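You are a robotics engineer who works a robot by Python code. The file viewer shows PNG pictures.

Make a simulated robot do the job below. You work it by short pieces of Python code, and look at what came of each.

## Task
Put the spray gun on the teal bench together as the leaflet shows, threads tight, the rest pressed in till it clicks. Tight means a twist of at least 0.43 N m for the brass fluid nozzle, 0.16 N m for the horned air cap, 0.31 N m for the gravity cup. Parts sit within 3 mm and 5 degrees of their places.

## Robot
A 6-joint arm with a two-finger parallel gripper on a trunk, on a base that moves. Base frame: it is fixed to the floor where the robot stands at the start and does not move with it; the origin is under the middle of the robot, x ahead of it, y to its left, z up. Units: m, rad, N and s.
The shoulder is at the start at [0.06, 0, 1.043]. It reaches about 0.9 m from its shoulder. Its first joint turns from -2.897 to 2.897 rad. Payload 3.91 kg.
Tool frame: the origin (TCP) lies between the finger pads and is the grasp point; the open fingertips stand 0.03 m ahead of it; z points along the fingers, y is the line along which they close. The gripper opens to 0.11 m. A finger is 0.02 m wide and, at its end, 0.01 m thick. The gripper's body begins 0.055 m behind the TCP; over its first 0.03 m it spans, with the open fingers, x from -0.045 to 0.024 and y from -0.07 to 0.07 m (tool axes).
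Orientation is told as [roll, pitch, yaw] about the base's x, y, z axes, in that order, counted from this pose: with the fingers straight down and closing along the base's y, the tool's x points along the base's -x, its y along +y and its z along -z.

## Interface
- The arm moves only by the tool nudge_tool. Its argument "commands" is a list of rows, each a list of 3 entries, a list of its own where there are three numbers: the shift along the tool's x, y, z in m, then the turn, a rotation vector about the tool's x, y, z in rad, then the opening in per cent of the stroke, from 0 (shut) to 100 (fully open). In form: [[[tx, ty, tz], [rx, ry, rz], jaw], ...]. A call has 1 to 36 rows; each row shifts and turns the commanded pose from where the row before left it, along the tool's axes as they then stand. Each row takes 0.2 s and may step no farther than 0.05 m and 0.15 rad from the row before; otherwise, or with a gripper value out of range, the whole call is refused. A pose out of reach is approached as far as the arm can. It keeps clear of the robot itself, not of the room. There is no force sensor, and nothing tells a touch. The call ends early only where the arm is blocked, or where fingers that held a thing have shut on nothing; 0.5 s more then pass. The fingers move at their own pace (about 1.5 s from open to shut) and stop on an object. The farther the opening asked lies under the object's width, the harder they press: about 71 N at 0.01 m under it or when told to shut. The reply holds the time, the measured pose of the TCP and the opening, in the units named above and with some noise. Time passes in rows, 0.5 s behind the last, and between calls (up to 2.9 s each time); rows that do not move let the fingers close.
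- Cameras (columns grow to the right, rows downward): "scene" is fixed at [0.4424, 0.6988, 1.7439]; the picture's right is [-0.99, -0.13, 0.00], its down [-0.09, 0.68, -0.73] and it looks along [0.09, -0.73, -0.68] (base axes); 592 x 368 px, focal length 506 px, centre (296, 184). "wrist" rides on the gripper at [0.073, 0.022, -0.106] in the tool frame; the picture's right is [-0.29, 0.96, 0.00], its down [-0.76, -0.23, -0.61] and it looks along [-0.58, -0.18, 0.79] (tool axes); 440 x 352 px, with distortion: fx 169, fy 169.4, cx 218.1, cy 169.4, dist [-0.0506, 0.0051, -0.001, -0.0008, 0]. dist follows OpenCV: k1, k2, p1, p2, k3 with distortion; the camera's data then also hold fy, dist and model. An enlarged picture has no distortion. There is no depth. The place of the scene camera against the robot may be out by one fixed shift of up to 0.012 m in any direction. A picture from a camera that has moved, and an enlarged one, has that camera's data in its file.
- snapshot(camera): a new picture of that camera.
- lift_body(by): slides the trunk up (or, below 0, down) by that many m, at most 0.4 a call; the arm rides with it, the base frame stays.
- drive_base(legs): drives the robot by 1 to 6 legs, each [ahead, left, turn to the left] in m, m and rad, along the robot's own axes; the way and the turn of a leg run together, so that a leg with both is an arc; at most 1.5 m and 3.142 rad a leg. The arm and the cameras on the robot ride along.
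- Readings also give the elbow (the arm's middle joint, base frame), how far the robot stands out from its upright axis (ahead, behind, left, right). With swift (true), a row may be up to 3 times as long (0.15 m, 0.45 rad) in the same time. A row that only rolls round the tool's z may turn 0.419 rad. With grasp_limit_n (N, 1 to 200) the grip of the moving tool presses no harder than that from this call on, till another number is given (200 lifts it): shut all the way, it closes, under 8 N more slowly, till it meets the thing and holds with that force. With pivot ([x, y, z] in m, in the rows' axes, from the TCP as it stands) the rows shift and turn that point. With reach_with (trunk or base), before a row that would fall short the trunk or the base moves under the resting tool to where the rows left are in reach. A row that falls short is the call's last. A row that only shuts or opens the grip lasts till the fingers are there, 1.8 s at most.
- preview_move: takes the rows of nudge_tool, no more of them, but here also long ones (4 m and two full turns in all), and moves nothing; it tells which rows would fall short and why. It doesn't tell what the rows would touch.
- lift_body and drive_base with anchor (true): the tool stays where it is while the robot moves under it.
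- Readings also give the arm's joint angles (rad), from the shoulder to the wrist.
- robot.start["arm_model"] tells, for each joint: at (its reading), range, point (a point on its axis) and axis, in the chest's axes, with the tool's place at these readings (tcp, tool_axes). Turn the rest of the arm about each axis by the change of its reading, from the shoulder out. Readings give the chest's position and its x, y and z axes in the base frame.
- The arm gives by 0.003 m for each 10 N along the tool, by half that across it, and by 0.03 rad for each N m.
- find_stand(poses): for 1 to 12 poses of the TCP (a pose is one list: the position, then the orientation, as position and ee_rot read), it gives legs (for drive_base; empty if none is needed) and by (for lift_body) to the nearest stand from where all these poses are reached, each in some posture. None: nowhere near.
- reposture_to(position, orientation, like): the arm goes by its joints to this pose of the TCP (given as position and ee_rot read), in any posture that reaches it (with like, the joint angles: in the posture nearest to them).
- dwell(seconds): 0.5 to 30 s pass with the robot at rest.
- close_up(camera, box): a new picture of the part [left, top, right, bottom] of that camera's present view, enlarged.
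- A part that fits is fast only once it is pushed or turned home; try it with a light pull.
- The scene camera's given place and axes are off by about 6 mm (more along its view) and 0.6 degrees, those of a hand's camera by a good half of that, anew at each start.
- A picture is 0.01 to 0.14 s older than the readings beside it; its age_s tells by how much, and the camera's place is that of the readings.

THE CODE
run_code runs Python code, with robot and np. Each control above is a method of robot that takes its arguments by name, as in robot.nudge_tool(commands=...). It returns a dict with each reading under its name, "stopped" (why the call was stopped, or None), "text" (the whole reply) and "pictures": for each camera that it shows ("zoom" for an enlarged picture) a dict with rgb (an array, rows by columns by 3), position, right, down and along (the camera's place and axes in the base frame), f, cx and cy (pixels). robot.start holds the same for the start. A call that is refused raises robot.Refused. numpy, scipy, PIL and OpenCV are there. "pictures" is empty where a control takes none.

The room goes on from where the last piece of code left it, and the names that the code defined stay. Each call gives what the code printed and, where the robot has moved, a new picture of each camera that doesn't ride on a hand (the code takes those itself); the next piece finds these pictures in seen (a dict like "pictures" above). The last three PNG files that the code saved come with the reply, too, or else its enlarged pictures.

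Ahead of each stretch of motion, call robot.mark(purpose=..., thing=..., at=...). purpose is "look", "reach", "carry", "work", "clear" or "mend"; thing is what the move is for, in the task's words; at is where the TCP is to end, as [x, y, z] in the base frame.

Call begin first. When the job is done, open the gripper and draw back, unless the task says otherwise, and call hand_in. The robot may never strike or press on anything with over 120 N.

Request:
begin()

```text
The code runs in /workdir/runs/start0.
t: 0.0
position: [0.2026, 0.2628, 1.2307]
ee_rot: [0.001, -0.001, -0.001]
finger_gap: 0.1102
joint angles: [-1.073, -0.023, 0.0, 1.415, 0.0, 1.749, 1.073]
elbow: [0.0438, -0.0313, 1.4072]
trunk travel left (down, up): [-0.483, 0.107]
robot x, y, heading: [-0.0051, -0.002, -0.001]
stands out: [0.296, 0.296, 0.333, 0.296]
chest position: [-0.0004, 0.0024, 1.0424]
chest axes: [[1.0, 0.0, 0.0001], [0.0, 1.0, -0.0008], [-0.0001, 0.0008, 1.0]]
at 0 s; pictures: scene
```

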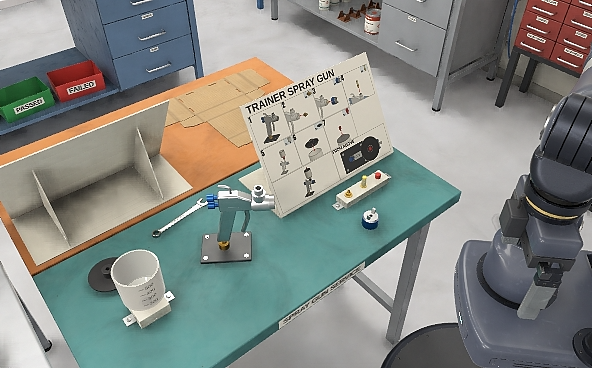

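```python
from PIL import Image
import cv2
print(robot.start.keys())
print(robot.start['text'])
print(robot.start['arm_model'])
p=robot.start['pictures']['scene']
print({k:v for k,v in p.items() if k!='rgb'})
r=robot.close_up(camera='scene',box=[235,45,405,225])
z=r['pictures']['zoom']; print(z['rgb'].shape, {k:v for k,v in z.items() if k!='rgb'})
```

```text
dict_keys(['stopped', 'text', 't', 'position', 'ee_rot', 'finger_gap', 'joint angles', 'elbow', 'trunk travel left (down, up)', 'robot x, y, heading', 'stands out', 'chest position', 'chest axes', 'pictures', 'arm_model'])
t: 0.0
position: [0.2026, 0.2628, 1.2307]
ee_rot: [0.001, -0.001, -0.001]
finger_gap: 0.1102
joint angles: [-1.073, -0.023, 0.0, 1.415, 0.0, 1.749, 1.073]
elbow: [0.0438, -0.0313, 1.4072]
trunk travel left (down, up): [-0.483, 0.107]
robot x, y, heading: [-0.0051, -0.002, -0.001]
stands out: [0.296, 0.296, 0.333, 0.296]
chest position: [-0.0004, 0.0024, 1.0424]
chest axes: [[1.0, 0.0, 0.0001], [0.0, 1.0, -0.0008], [-0.0001, 0.0008, 1.0]]
{'at': [-1.07338, -0.02217, 0.0, 1.41511, 0.00017, 1.74865, 1.07408], 'range': [[-2.86234, 2.86234], [-1.46608, 2.05949], [0.0, 0.0], [0.03491, 2.6529], [-2.86234, 2.86234], [-2.00713, 2.00713], [-3.00197, 3.00197]], 'point': [[0.0601, -0.0007, -0.1655], [0.0601, -0.0008, 0.0002], [0.059, -0.003, 0.1093], [0.042, -0.0346, 0.3634], [0.095, 0.0631, 0.3529], [0.2023, 0.2607, 0.3935], [0.2023, 0.2608, 0.3235]], 'axis': [[-0.0001, 0.0008, -1.0], [-0.8789, 0.4771, 0.0005], [0.0, 0.0, 0.0], [-0.8789, 0.4771, 0.0005], [0.4696, 0.8648, 0.1776], [-0.8789, 0.4771, 0.0006], [-0.0002, 0.0009, -1.0]], 'slides': [False, False, False, False, False, False, False], 'tcp': [0.2022, 0.2609, 0.1885], 'tool_axes': [[-1.0, 0.0006, 0.0002], [0.0006, 1.0, 0.0009], [-0.0002, 0.0009, -1.0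]]}
{'position': array([0.4424, 0.6988, 1.7439]), 'right': array([-0.9918, -0.1281,  0.    ]), 'down': array([-0.0874,  0.6765, -0.7313]), 'along': array([ 0.0937, -0.7252, -0.6821]), 'f': 505.5, 'cx': 296.0, 'cy': 184.0, 'age_s': 0.043}
(368, 592, 3) {'position': array([0.4424, 0.6988, 1.7439]), 'right': array([-0.9918, -0.1281,  0.    ]), 'down': array([-0.0874,  0.6765, -0.7313]), 'along': array([ 0.0937, -0.7252, -0.6821]), 'f': 1033.5, 'cx': 246.9, 'cy': 284.2, 'age_s': 0.043}
at 0 s; pictures: 002_zoom.png
```

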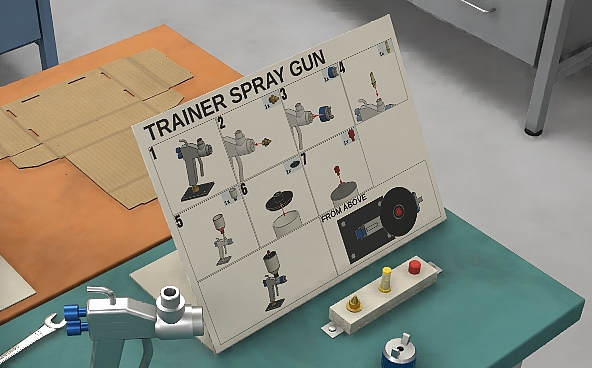

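```python
def zoom(cam,box,name=None,scale=2):
    z=robot.close_up(camera=cam,box=box)['pictures']['zoom']
    if name:
        im=Image.fromarray(z['rgb']); im=im.resize((im.width*scale,im.height*scale),Image.LANCZOS); im.save(name)
    return z
z1=zoom('scene',[245,85,325,145],'a.png')
z2=zoom('scene',[305,62,385,122],'b.png')
z3=zoom('scene',[262,125,362,187],'c.png')
```

```text
at 0 s; pictures: a.png, b.png, c.png
```

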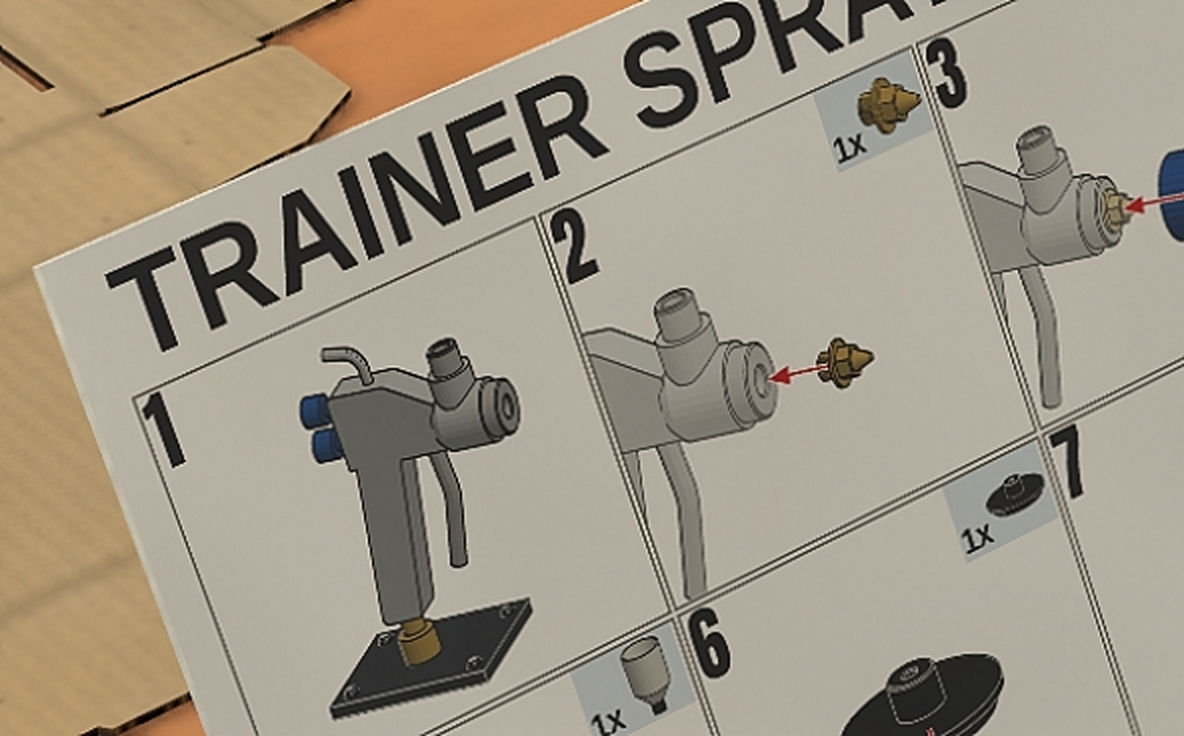

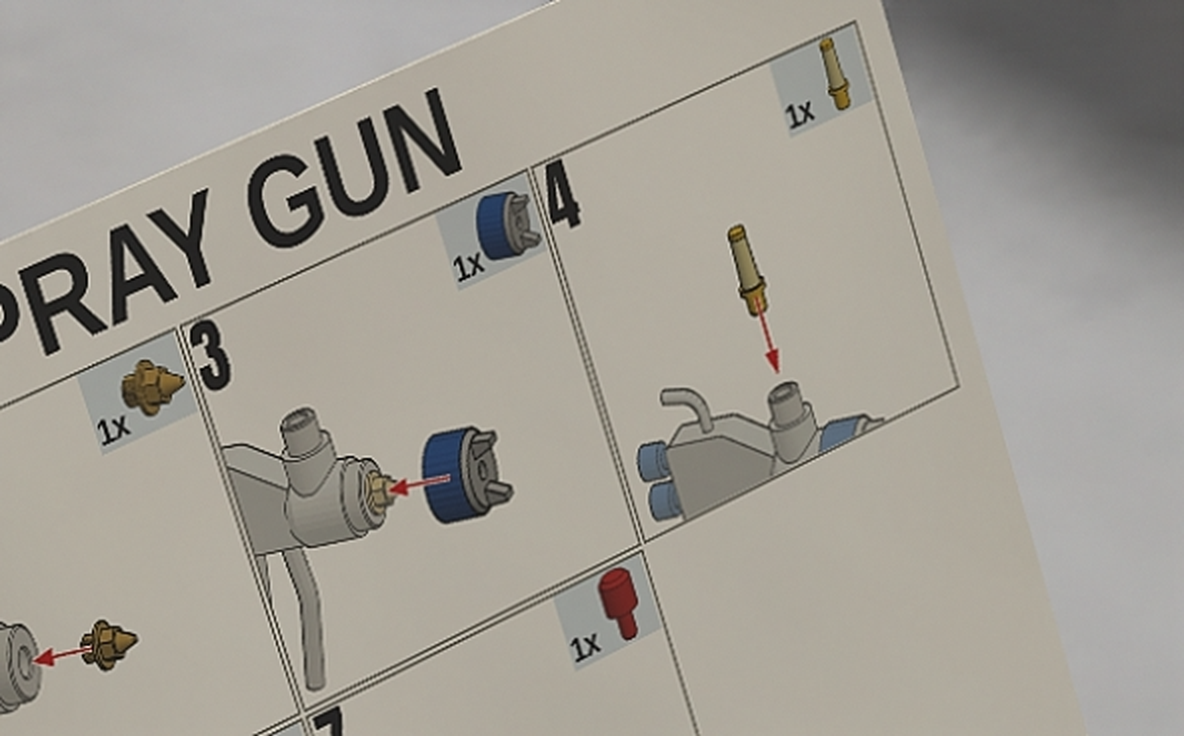

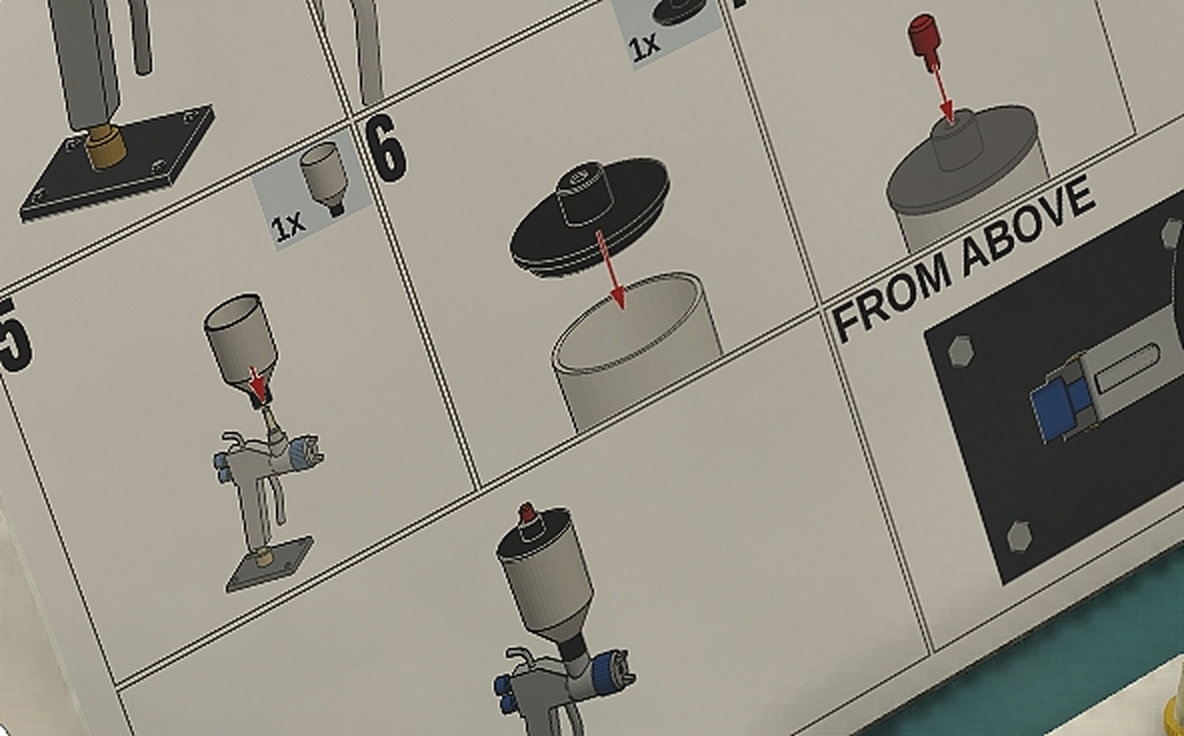

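```python
z4=zoom('scene',[280,130,400,205],'a.png')
z5=zoom('scene',[185,175,290,270],'b.png')
z6=zoom('scene',[320,165,400,235],'c.png')
```

```text
at 0 s; pictures: a.png, b.png, c.png
```

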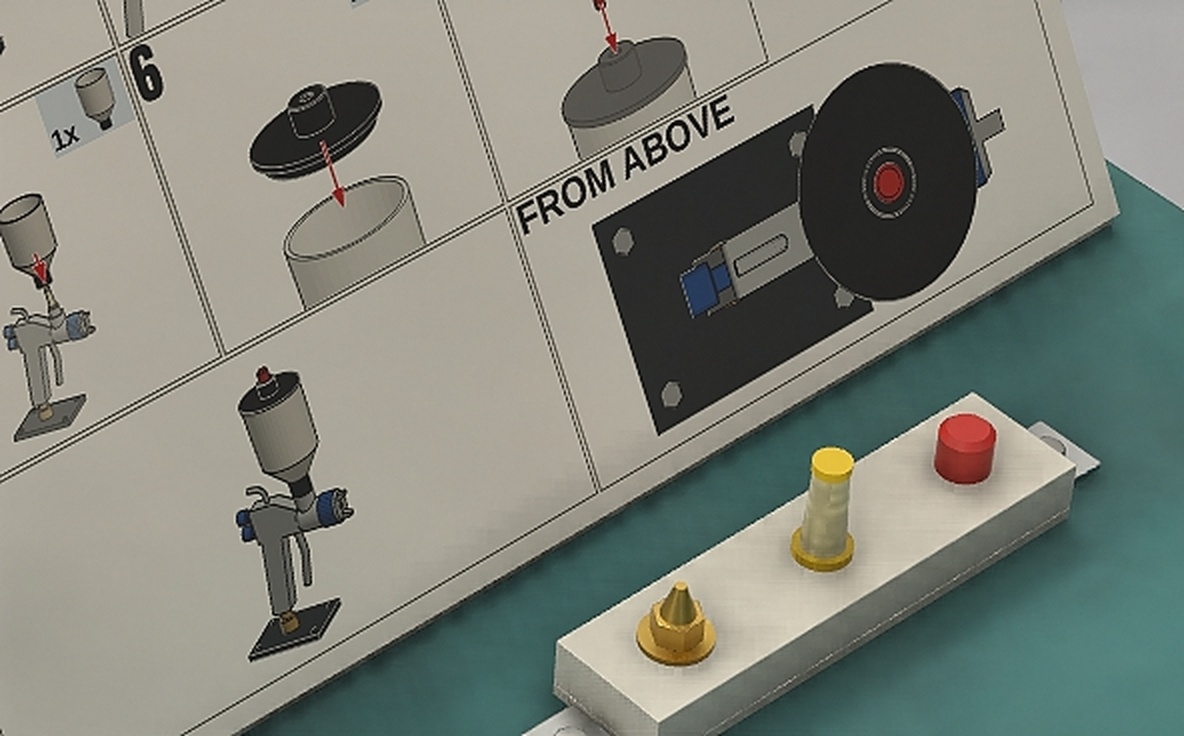

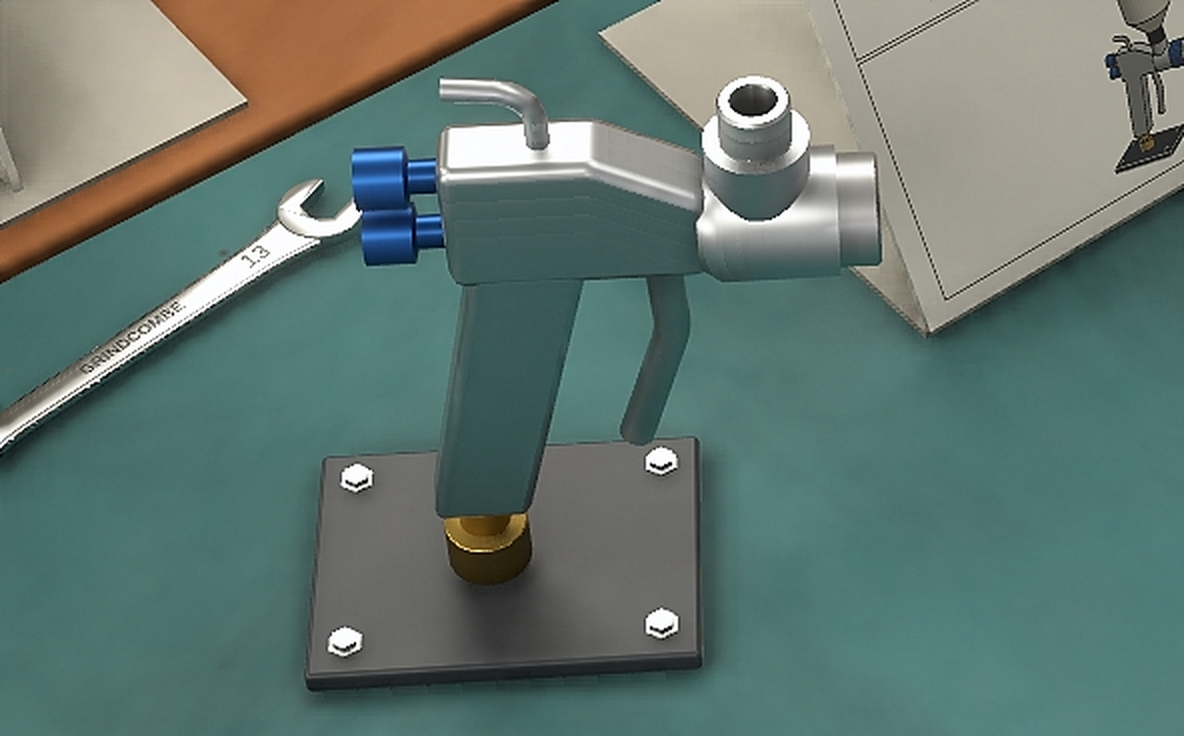

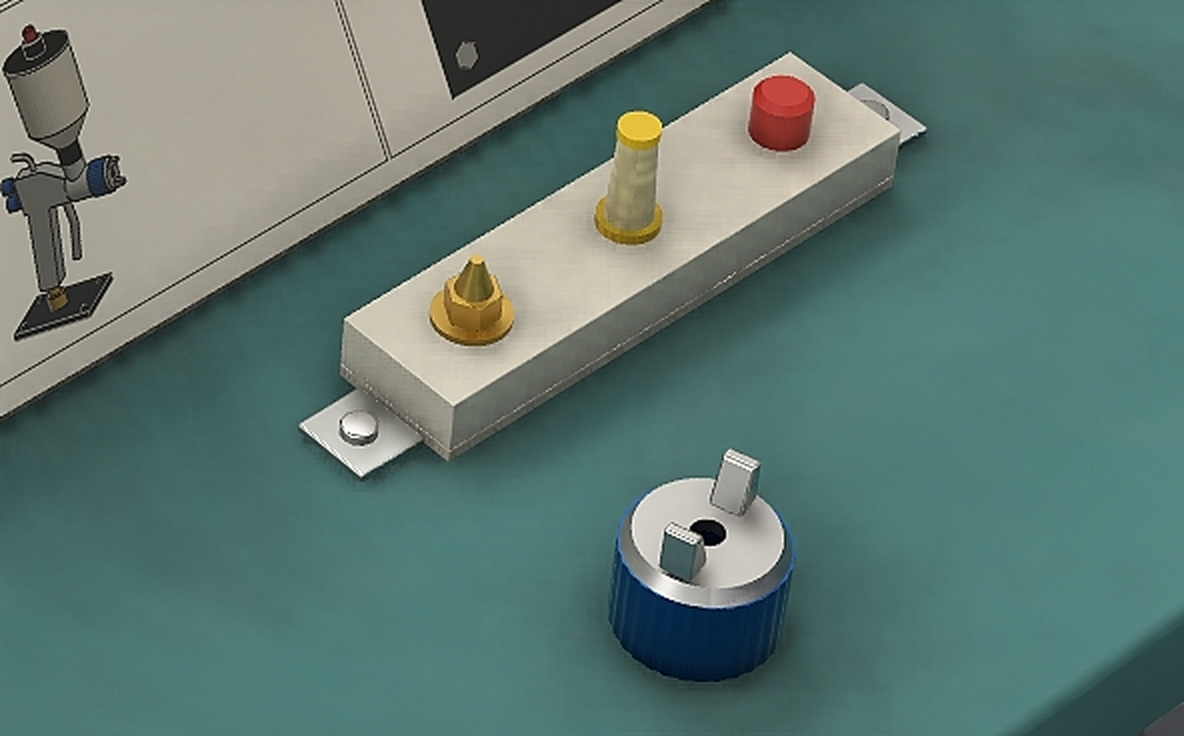

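```python
z7=zoom('scene',[80,240,185,335],'a.png')
z8=zoom('scene',[140,185,230,245],'b.png')
z9=zoom('scene',[235,180,285,215],'c.png')
```

```text
at 0 s; pictures: a.png, b.png, c.png
```

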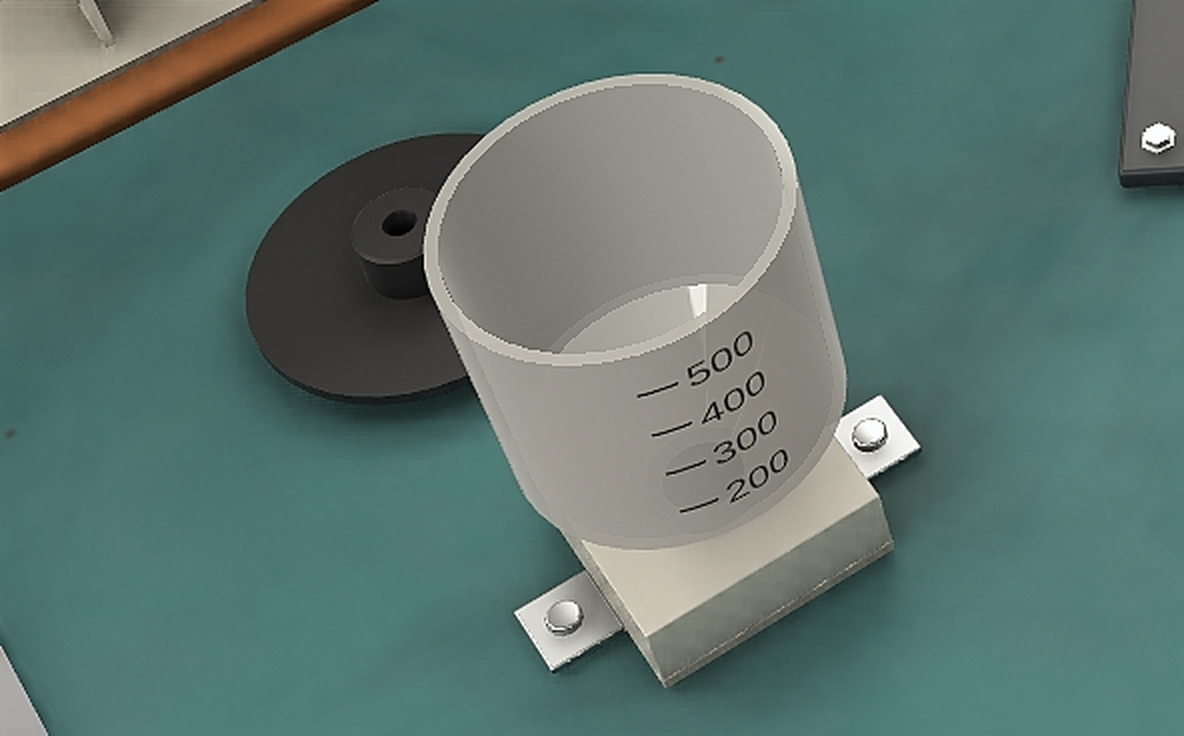

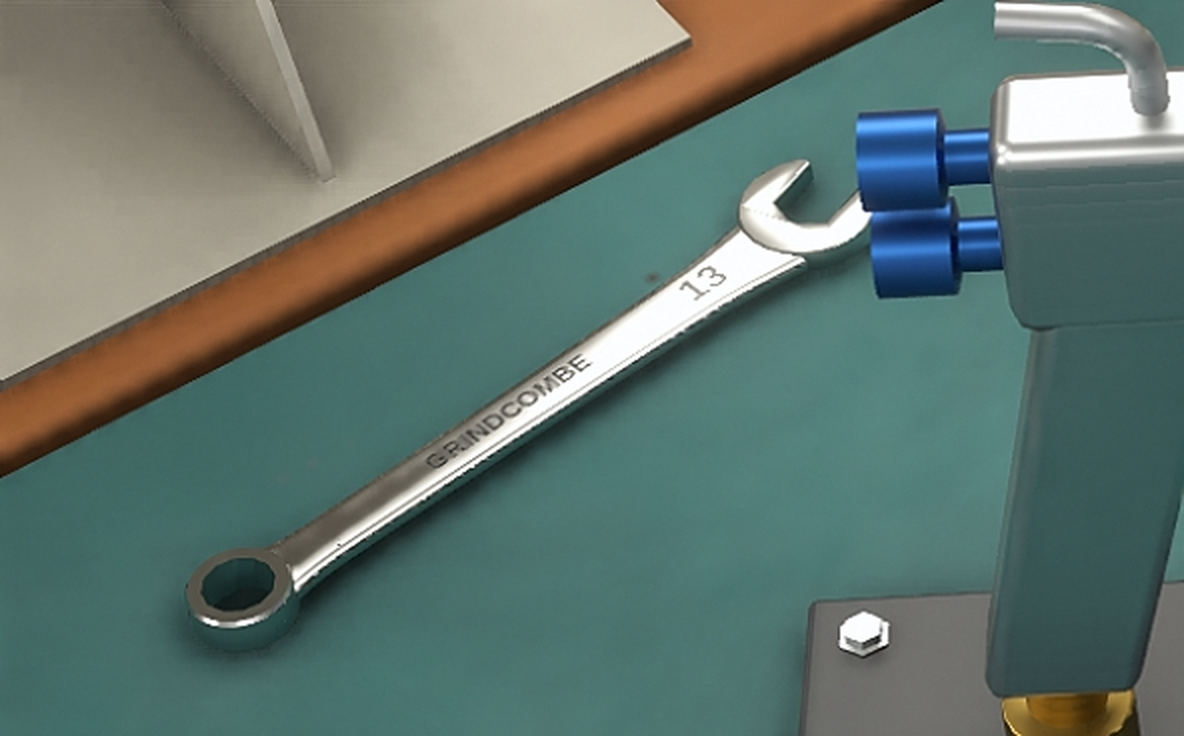

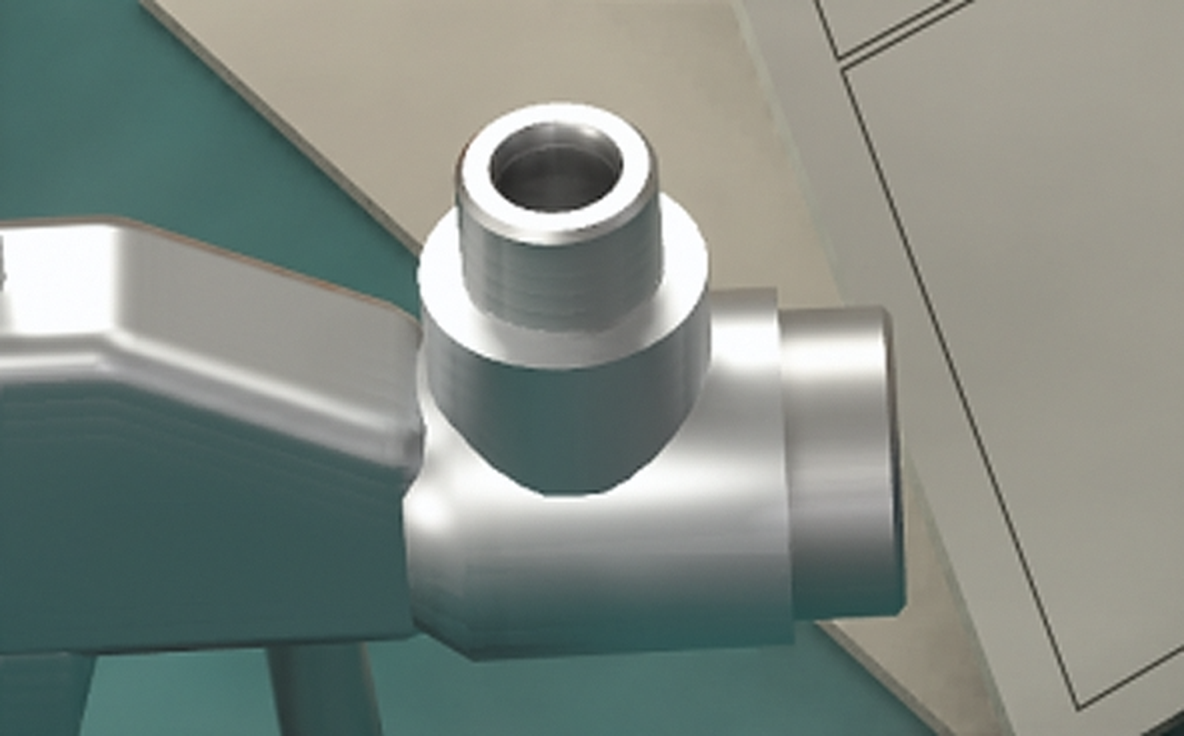

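```python
r=robot.snapshot(camera='wrist')
print(r['text'])
w0=r['pictures']['wrist']; print({k:v for k,v in w0.items() if k!='rgb'})
def save(p,name,scale=2):
    im=Image.fromarray(p['rgb']); im=im.resize((im.width*scale,im.height*scale),Image.LANCZOS); im.save(name)
save(w0,'a.png',3)
s0=robot.snapshot(camera='scene')['pictures']['scene']; save(s0,'b.png',2)
```

```text
taken
{'position': array([0.1275, 0.2852, 1.3357]), 'right': array([ 0.2905,  0.9569, -0.0015]), 'down': array([ 0.76  , -0.2297,  0.608 ]), 'along': array([ 0.5813, -0.1778, -0.794 ]), 'f': 169.0, 'cx': 218.1, 'cy': 169.4, 'fy': 169.4, 'dist': array([-0.0506,  0.0051, -0.001 , -0.0008,  0.    ]), 'model': 'radial', 'age_s': 0.023}
at 0 s; pictures: a.png, b.png
```

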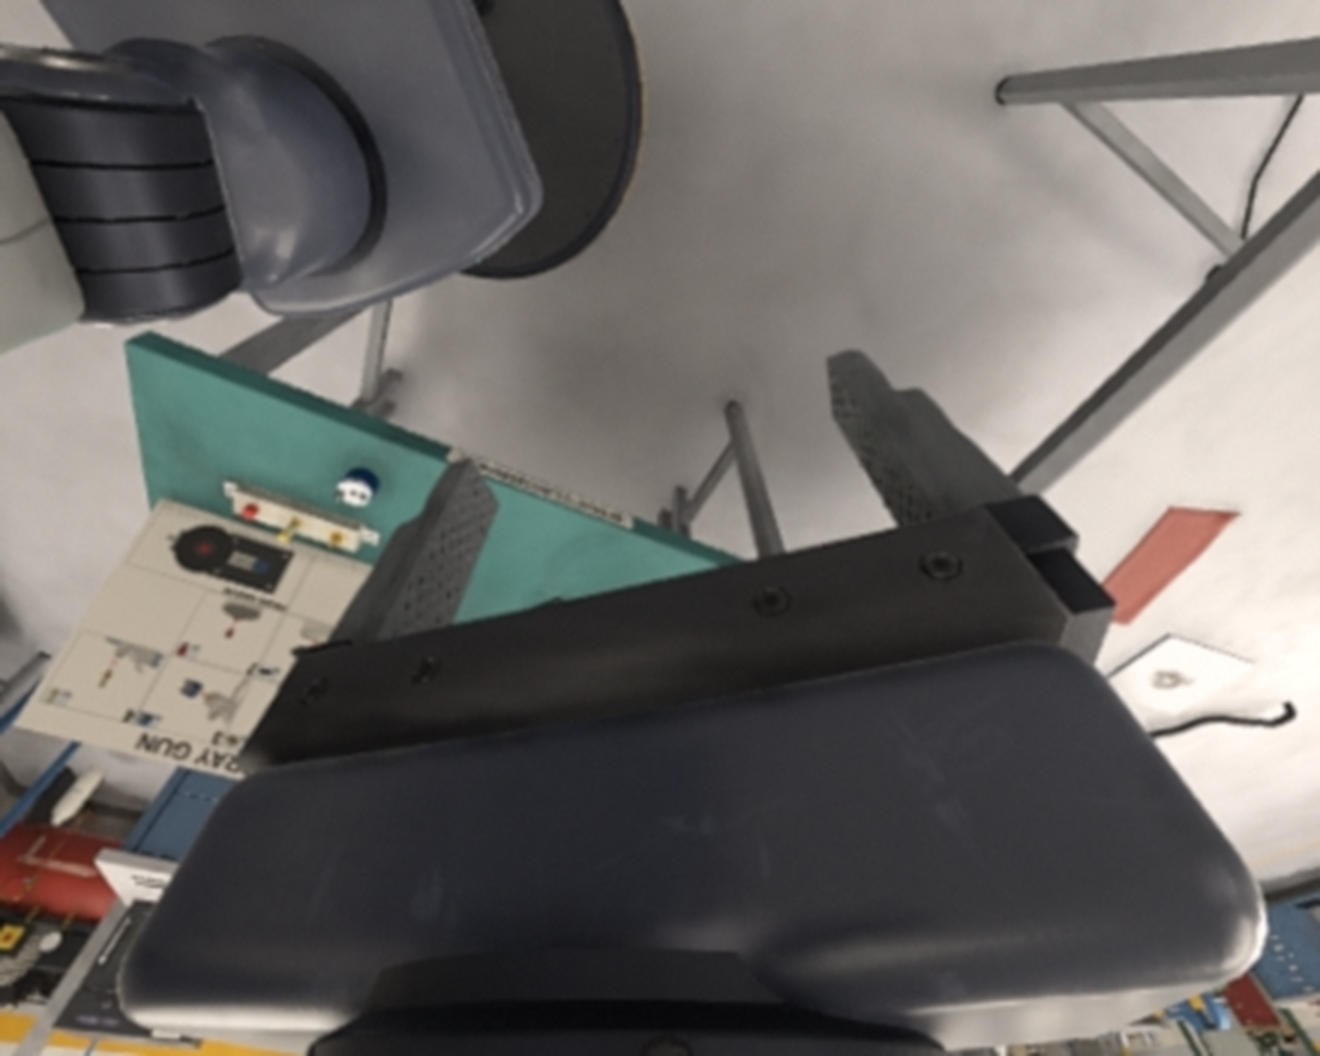

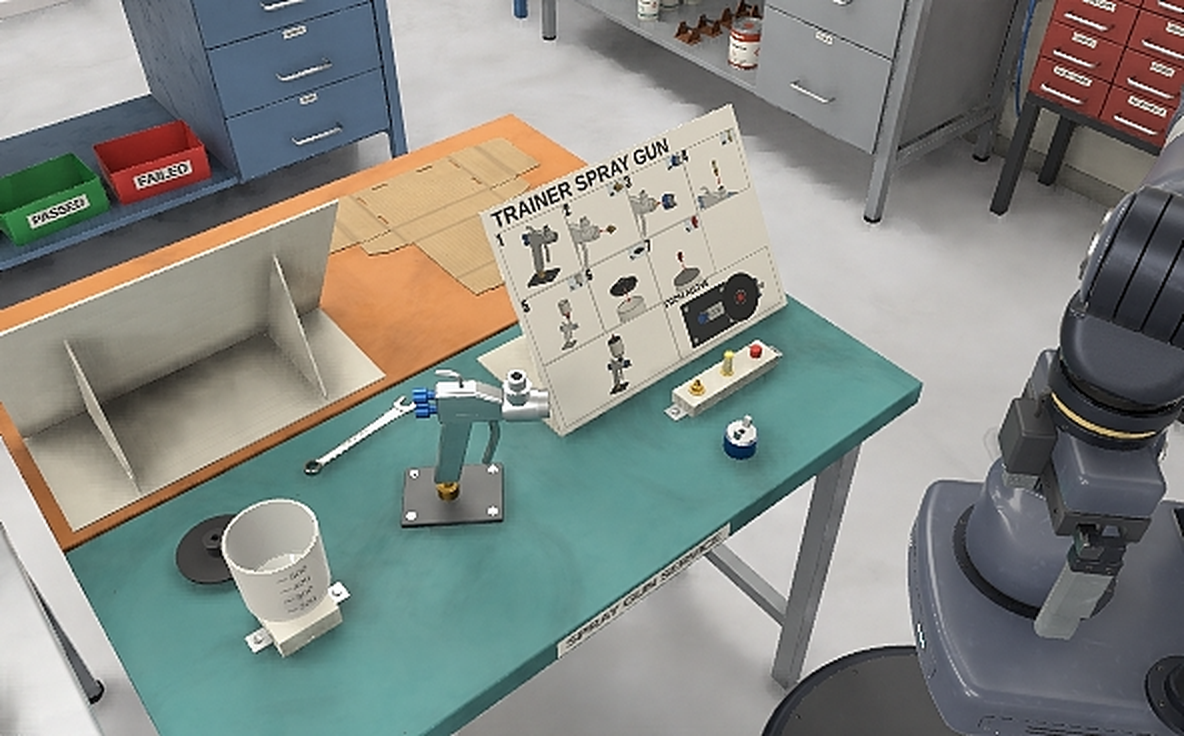

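```python
from scipy.spatial.transform import Rotation as Rot
np.set_printoptions(precision=4,suppress=True)
def ray(p,u,v):
    if 'dist' in p and p['dist'] is not None:
        K=np.array([[p['f'],0,p['cx']],[0,p.get('fy',p['f']),p['cy']],[0,0,1]])
        x,y=cv2.undistortPointsIter(np.array([[[u,v]]],float),K,np.array(p['dist'],float),None,None,(3,100,1e-9))[0,0]
    else:
        x=(u-p['cx'])/p['f']; y=(v-p['cy'])/p.get('fy',p['f'])
    d=np.array(p['along'])+x*np.array(p['right'])+y*np.array(p['down'])
    return np.array(p['position']),d/np.linalg.norm(d)
def proj(p,X):
    X=np.atleast_2d(X)-np.array(p['position'])
    c=np.stack([X@p['right'],X@p['down'],X@p['along']],1)
    x=c[:,0]/c[:,2]; y=c[:,1]/c[:,2]
    if 'dist' in p and p['dist'] is not None:
        k1,k2,p1,p2,k3=p['dist']; r2=x*x+y*y; s=1+k1*r2+k2*r2**2+k3*r2**3
        x,y=x*s+2*p1*x*y+p2*(r2+2*x*x), y*s+p1*(r2+2*y*y)+2*p2*x*y
    return np.stack([p['cx']+p['f']*x,p['cy']+p.get('fy',p['f'])*y],1)
def tri(*rays):
    A=np.zeros((3,3));b=np.zeros(3)
    for o,d in rays:
        M=np.eye(3)-np.outer(d,d);A+=M;b+=M@o
    X=np.linalg.solve(A,b)
    return X,[np.linalg.norm(np.cross(X-o,d)) for o,d in rays]
def onz(p,u,v,z):
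    o,d=ray(p,u,v); return o+d*(z-o[2])/d[2]
wz=zoom('wrist',[65,140,135,196],'a.png')
print({k:v for k,v in wz.items() if k!='rgb'},wz['rgb'].shape)
print(tri(ray(s0,460.5,192.5),ray(w0,125/3,343/3)))
print(tri(ray(s0,378,175),ray(w0,250/3,511/3)))
print(tri(ray(s0,348.5,194),ray(w0,338/3,538/3)))
```

```text
{'position': array([0.1275, 0.2852, 1.3357]), 'right': array([ 0.2905,  0.9569, -0.0015]), 'down': array([ 0.76  , -0.2297,  0.608 ]), 'along': array([ 0.5813, -0.1778, -0.794 ]), 'f': 984.4, 'cx': 929.4, 'cy': 182.5, 'age_s': 0.023} (351, 440, 3)
(array([ 0.1276, -0.3335,  0.7977]), [np.float64(0.001909396122239849), np.float64(0.001909396122239681)])
(array([ 0.3524, -0.3409,  0.8252]), [np.float64(0.0007204267548988403), np.float64(0.0007204267548991418)])
(array([ 0.4278, -0.2585,  0.8229]), [np.float64(0.0010325072433536385), np.float64(0.0010325072433536105)])
at 0 s; pictures: a.png
```

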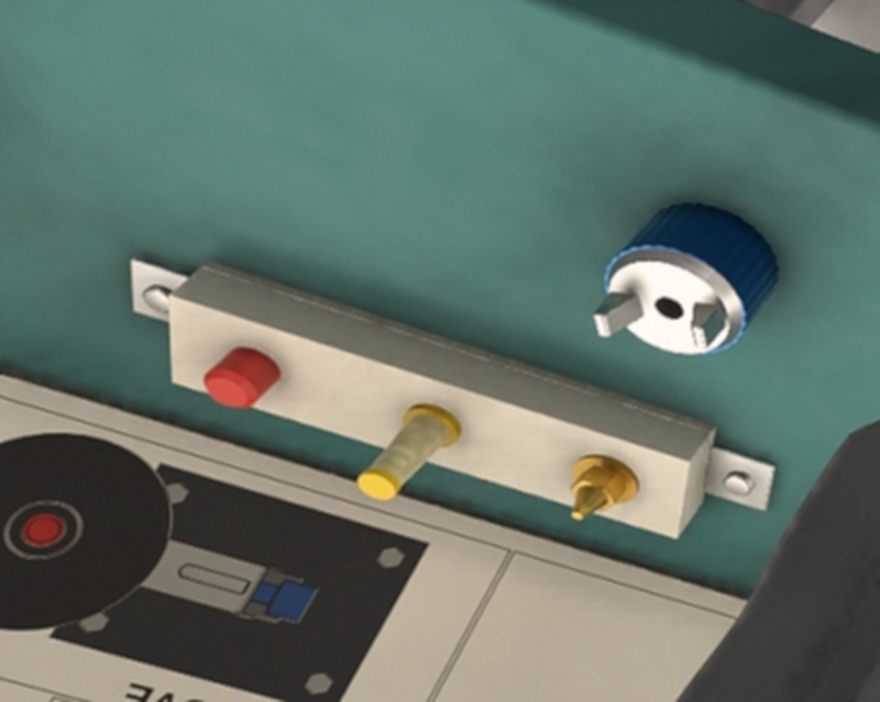

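```python
pairs={'noz_tip':((476,260),(578,516)),'filt_top':((640,124),(378,486)),'plug_top':((784,91),(230,387)),'cap_hole':((707,532),(669,307)),
'bolt':((358,424),(737,483)),'c1':((344,320),(679,537)),'c2':((454,404),(696,459)),'c3':((900,131),(168,295)),'c4':((790,53),(172,380)),
'tab1':((299,426),(768,510)),'tab2':((361,476),(774,466)),'tab3':((927,129),(131,260))}
P={}
for k,(a,b) in pairs.items():
    X,e=tri(ray(z6,a[0]/2,a[1]/2),ray(wz,b[0]/2,b[1]/2)); P[k]=X; print(k,X,np.round(e[0],4))
for zt in (0.79,):
    print('plate',[onz(z5,u/2,v/2,zt+0.008) for u,v in [(356,476),(660,459),(661,621),(345,640)]])
    print('table',[onz(s0,u/2,v/2,zt) for u,v in [(921,385),(430,735),(65,552),(790,295)]])
    print('leaflet bottom',[onz(s0,u/2,v/2,zt) for u,v in [(563,436),(788,305)]])
    print('cup holder',[onz(z7,u/2,v/2,zt) for u,v in [(563,617),(869,434)]])
    print('lid',[onz(z7,u/2,v/2,zt+0.03) for u,v in [(398,222)]])
    print('spanner',[onz(z8,u/2,v/2,zt+0.005) for u,v in [(238,584),(830,190)]])
```

```text
noz_tip [ 0.4277 -0.2597  0.8385] 0.0001
filt_top [ 0.3899 -0.2994  0.8519] 0.0005
plug_top [ 0.3523 -0.3407  0.8305] 0.0007
cap_hole [ 0.3683 -0.1856  0.8265] 0.0003
bolt [ 0.4531 -0.2351  0.8019] 0.0004
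c1 [ 0.4589 -0.2547  0.8183] 0.0004
c2 [ 0.43   -0.2271  0.8185] 0.0014
c3 [ 0.321  -0.3438  0.8186] 0.0003
c4 [ 0.3495 -0.3709  0.8183] 0.0
tab1 [ 0.4676 -0.2326  0.8017] 0.0005
tab2 [ 0.4511 -0.2191  0.8001] 0.0003
tab3 [ 0.3119 -0.363   0.8032] 0.0004
plate [array([ 0.7658, -0.0905,  0.798 ]), array([ 0.6712, -0.11  ,  0.798 ]), array([ 0.6577, -0.0452,  0.798 ]), array([ 0.7522, -0.0255,  0.798 ])]
table [array([ 0.1257, -0.3391,  0.79  ]), array([0.6648, 0.2366, 0.79  ]), array([1.1384, 0.0724, 0.79  ]), array([ 0.2996, -0.5125,  0.79  ])]
leaflet bottom [array([ 0.5941, -0.183 ,  0.79  ]), array([ 0.3028, -0.4884,  0.79  ])]
cup holder [array([0.875 , 0.1543, 0.79  ]), array([0.8096, 0.0853, 0.79  ])]
lid [array([0.9579, 0.051 , 0.82  ])]
spanner [array([ 0.896 , -0.0891,  0.795 ]), array([ 0.8061, -0.2151,  0.795 ])]
at 0 s; pictures: none, as the robot has not moved
```

```python
print('foot',onz(w0,1000/3,90/3,0.0),'bench foot',onz(w0,733/3,403/3,0))
zt=0.80
B=np.array([onz(z5,u/2,v/2,zt+0.012) for u,v in [(356,474),(660,457),(661,619),(345,638)]])
c=B.mean(0); ax=(B[1]+B[2]-B[0]-B[3]); ax/=np.linalg.norm(ax); n=np.cross([0,0,1],ax)
print(B,c,ax,np.degrees(np.arctan2(-ax[1],-ax[0])))
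def onplane(p,u,v,c,n):
    o,d=ray(p,u,v); return o+d*((c-o)@n)/(d@n)
for nm,(u,v) in {'inlet top':(556,166),'nose':(896,461),'shoulder':(786,465),'inlet sh':(564,273)}.items():
    X=onplane(z9,u/2,v/2,c,n); print(nm,X,(X-c)@ax)
print('scale mm/px2', np.linalg.norm(X-z9['position'])/z9['f']/2*1000)
print('leaf top',tri(ray(s0,731/2,104/2),ray(w0,15/3,724/3)))
print('leaf bot',tri(ray(s0,788/2,305/2),ray(w0,163/3,499/3)))
t=zoom('wrist',[260,0,440,175],'a.png')
```

```text
foot [0.2587 1.0056 0.    ] bench foot [0.8077 0.3127 0.    ]
[[ 0.7613 -0.0797  0.812 ]
 [ 0.668  -0.0989  0.812 ]
 [ 0.6547 -0.0349  0.812 ]
 [ 0.7478 -0.0155  0.812 ]] [ 0.7079 -0.0572  0.812 ] [-0.9792 -0.2027  0.    ] 11.69350164595475
inlet top [ 0.6242 -0.0746  0.9953] 0.08550321080461076
nose [ 0.5914 -0.0814  0.95  ] 0.1190214584660224
shoulder [ 0.6027 -0.079   0.9503] 0.10742935469916347
inlet sh [ 0.6242 -0.0746  0.98  ] 0.0855546076706899
scale mm/px2 0.1036739136032518
leaf top (array([ 0.4154, -0.5748,  1.0626]), [np.float64(0.0010029530356533906), np.float64(0.00100295303565349)])
leaf bot (array([ 0.3059, -0.4621,  0.811 ]), [np.float64(0.00011446083504797818), np.float64(0.00011446083504801507)])
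at 0 s; pictures: a.png
```

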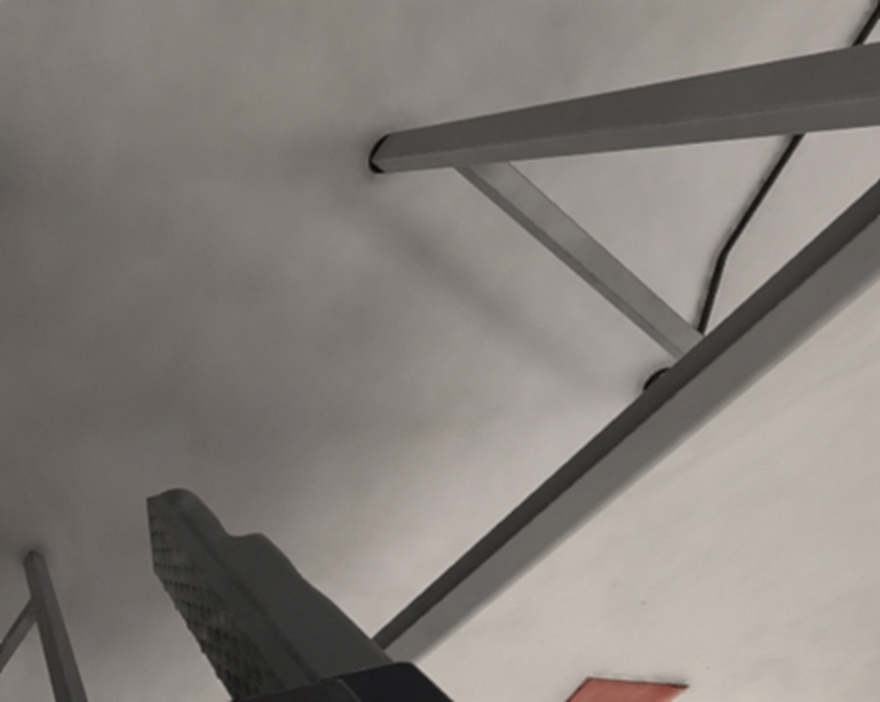

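```python
from scipy.optimize import least_squares
AM=robot.start['arm_model']
q_at=np.array(AM['at']); PT=np.array(AM['point']); AXS=np.array(AM['axis']); RNG=np.array(AM['range'])
R0=np.diag([-1.,1,-1])
def fk(q,chest=np.array([0,0.002,1.0424]),Rc=np.eye(3),pts=False):
    R=np.eye(3);t=np.zeros(3);J=[]
    for i in range(7):
        J.append(chest+Rc@(R@PT[i]+t))
        if i==2: continue
        Ri=Rot.from_rotvec(AXS[i]/np.linalg.norm(AXS[i])*(q[i]-q_at[i])).as_matrix()
        t=t+R@(PT[i]-Ri@PT[i]); R=R@Ri
    p=chest+Rc@(R@np.array(AM['tcp'])+t); Rt=Rc@R@np.array(AM['tool_axes']).T
    return (p,Rt,np.array(J)) if pts else (p,Rt)
IDX=[0,1,3,4,5,6]
def ik(p,R,q0,chest=np.array([0,0.002,1.0424]),Rc=np.eye(3)):
    def f(x):
        q=np.zeros(7);q[IDX]=x; pp,RR=fk(q,chest,Rc)
        return np.r_[pp-p,0.3*Rot.from_matrix(RR@R.T).as_rotvec()]
    s=least_squares(f,np.array(q0)[IDX]); q=np.zeros(7);q[IDX]=s.x
    return q,np.linalg.norm(s.fun)
def rpy2R(e): return Rot.from_euler('xyz',e).as_matrix()@R0
def R2rpy(R): return Rot.from_matrix(R@R0.T).as_euler('xyz')
def Rdown(yaw): return rpy2R([0,0,yaw])
GY=np.radians(11.7)
def Rhor(roll,gy=None):
    gy=GY if gy is None else gy
    z=np.array([np.cos(gy),np.sin(gy),0]); x=np.array([0,0,1.]); y=np.cross(z,x)
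    return np.stack([x,y,z],1)@Rot.from_rotvec([0,0,roll]).as_matrix()
nose=np.array([0.5914,-0.0814,0.95]); gz=Rhor(0)[:,2]
for ch in ([0,0.002,1.0424],[0.22,0.24,1.0424]):
    ch=np.array(ch); print('chest',ch)
    for nm,p,R,q0 in [('noz',[0.4277,-0.2597,0.852],Rdown(0),[0.6,0.5,0,1.4,0,1.2,-0.6]),
      ('cap',[0.368,-0.186,0.84],Rdown(0),[0.6,0.5,0,1.4,0,1.2,-0.6]),
      ('plug',[0.352,-0.341,0.85],Rdown(0),[0.6,0.5,0,1.4,0,1.2,-0.6]),
      ('hor a',nose-0.032*gz,Rhor(0),[0.4,0.5,0,2,0,-1.2,0]),
      ('hor b',nose-0.032*gz,Rhor(0),[0.4,0.5,0,2,2.5,1.2,0]),
      ('hor c',nose-0.032*gz,Rhor(0),[0.4,0.5,0,2,-2.5,1.2,0]),
      ('hor far',nose-0.09*gz,Rhor(0),[0.4,0.5,0,2,-2.5,1.2,0]),
      ('inlet',[0.624,-0.075,1.04],Rdown(0),[0.1,0.5,0,1.4,0,1.2,0]),
      ('top',[0.624,-0.075,1.22],Rdown(0),[0.1,0.5,0,1.4,0,1.2,0]),
      ('cup',[0.84,0.126,0.93],Rdown(0),[0.1,0.5,0,1.4,0,1.2,0]),
      ('lid',[0.953,0.058,0.845],Rdown(0),[0.1,0.5,0,1.4,0,1.2,0])]:
        q,e=ik(np.array(p),R,q0,ch); print(nm,q,round(e,4))
zn=zoom('scene',[338,182,360,204],'a.png')
wn=zoom('wrist',[103,170,123,188],'b.png')
print(zn['f'],wn['f'])
```

```text
chest [0.     0.002  1.0424]
noz [ 0.6172  0.7933  0.      1.5781 -0.0008  0.7697 -0.6164] 0.0
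cap [ 0.5462  0.6789  0.      1.8957 -0.0011  0.5665 -0.5451] 0.0
plug [ 0.8645  0.7958  0.      1.582  -0.0006  0.7631 -0.8639] 0.0
hor a [ 0.4121  0.9334  0.      1.9646 -0.6303 -1.3726 -2.9997] 0.0
hor b [0.412  0.9331 0.     1.9646 2.5113 1.3724 0.1421] 0.0
hor c [ 0.412   0.9331  0.      1.9646 -3.7719  1.3724  0.1421] 0.0
hor far [ 0.5314  0.9189  0.      2.1036 -3.8806  1.4825  0.0794] 0.0
inlet [ 0.134   0.798   0.      0.902  -0.0007  1.4414 -0.1338] 0.0
top [ 0.1338  0.8495  0.      0.2697 -0.0008  2.0222 -0.1341] 0.0
cup [-0.1587  1.535   0.     -0.1715 -0.0008  1.6343  0.1586] 0.0765
lid [-0.0635  1.6545  0.     -0.1715 -0.0007  1.3677  0.0635] 0.1594
chest [0.22   0.24   1.0424]
noz [ 1.2831  0.9233  0.      1.3033 -0.0001  0.9142 -1.2829] 0.0
cap [ 1.3669  0.7916  0.      1.64   -0.0001  0.7092 -1.3667] 0.0
plug [ 1.4475  1.0693  0.      1.0051  0.      1.0665 -1.4474] 0.0
hor a [ 1.3593  0.9669  0.      1.8013 -1.5639 -1.5681 -2.769 ] 0.0
hor b [1.3592 0.9667 0.     1.8014 1.5778 1.568  0.3727] 0.0
hor c [ 1.3592  0.9667  0.      1.8014 -4.7054  1.568   0.3727] 0.0
hor far [ 1.512   0.9701  0.      1.7881 -4.8473  1.625   0.3791] 0.0
inlet [ 0.74    0.5169  0.      1.3558 -0.0005  1.2683 -0.7398] 0.0
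top [ 0.7398  0.4485  0.      0.9092 -0.0005  1.7833 -0.7398] 0.0
cup [ 0.1994  0.9163  0.      1.0357 -0.0008  1.1894 -0.199 ] 0.0
lid [ 0.263   1.52    0.      0.0831 -0.0007  1.5382 -0.2629] 0.0
8088.6 2257.1
at 0 s; pictures: a.png, b.png
```

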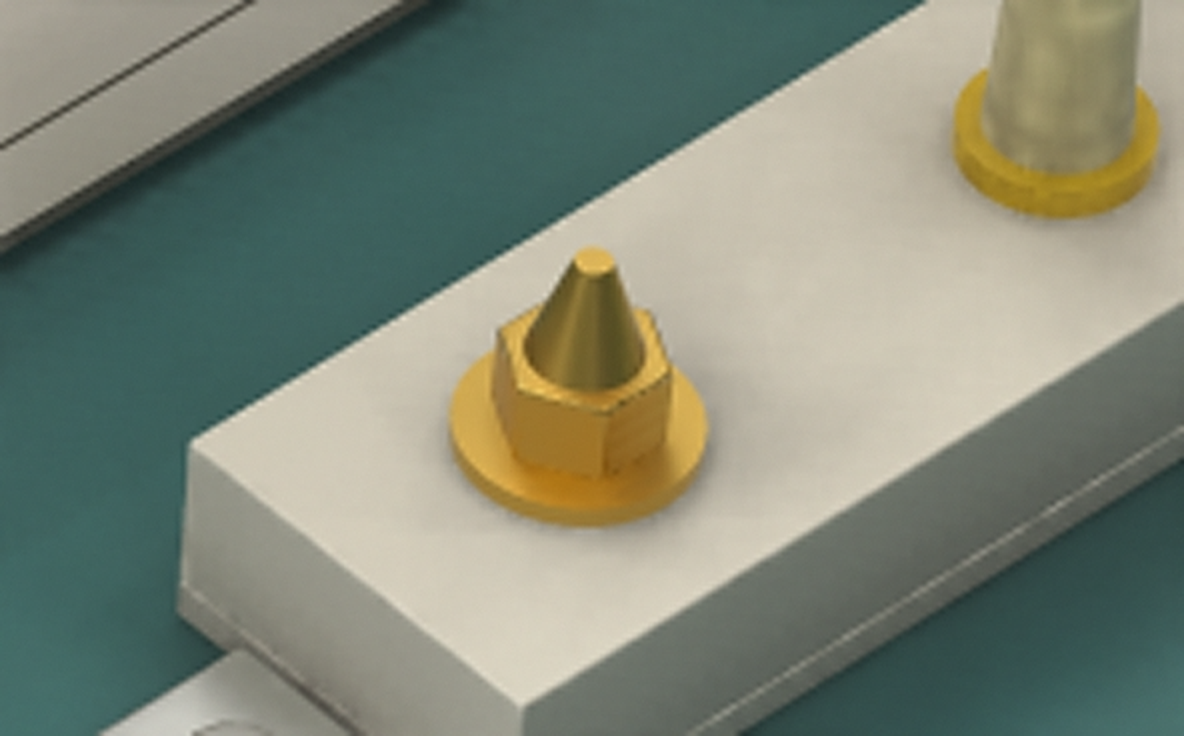

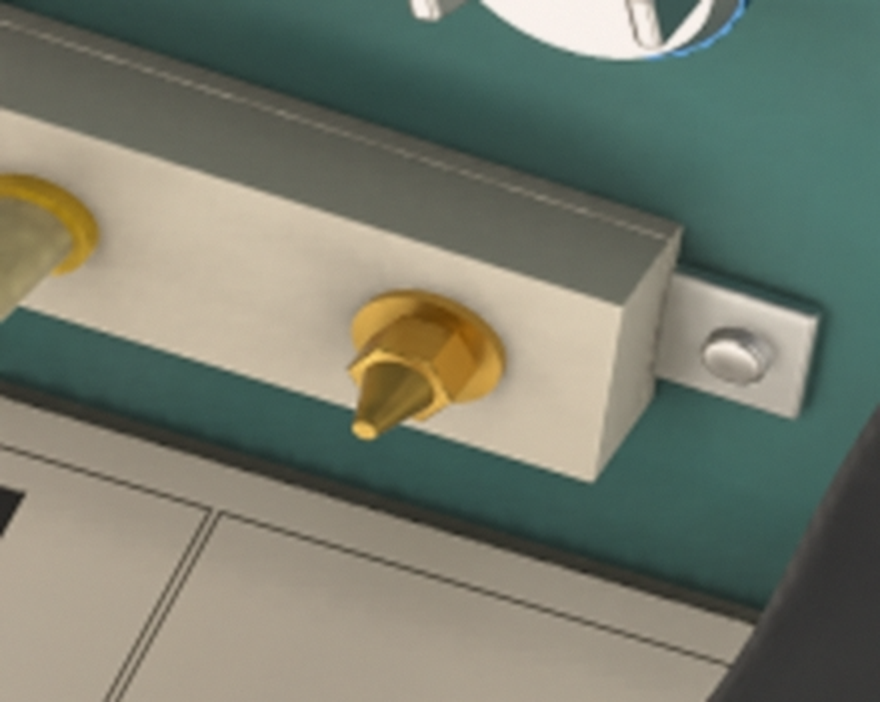

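```python
H=np.array([onz(zn,u/2,v/2,0.828) for u,v in [(497,328),(519,391),(607,410),(672,369),(650,308)]])
cH=(H[0]+H[3]+H[1]+H[4])/4
print(cH,[ (round(np.degrees(np.arctan2(*(h-cH)[1::-1]))%60,1), round(np.linalg.norm(h-cH)*1000,2)) for h in H])
fL0=zoom('wrist',[115,145,185,215],'a.png')
fR0=zoom('wrist',[268,108,338,178],'b.png')
sg0=zoom('scene',[490,240,590,330],'c.png')
```

```text
[ 0.4275 -0.2607  0.828 ] [(np.float64(47.9), np.float64(7.38)), (np.float64(48.2), np.float64(7.54)), (np.float64(47.5), np.float64(7.26)), (np.float64(48.6), np.float64(7.33)), (np.float64(47.5), np.float64(7.48))]
at 0 s; pictures: a.png, b.png, c.png
```

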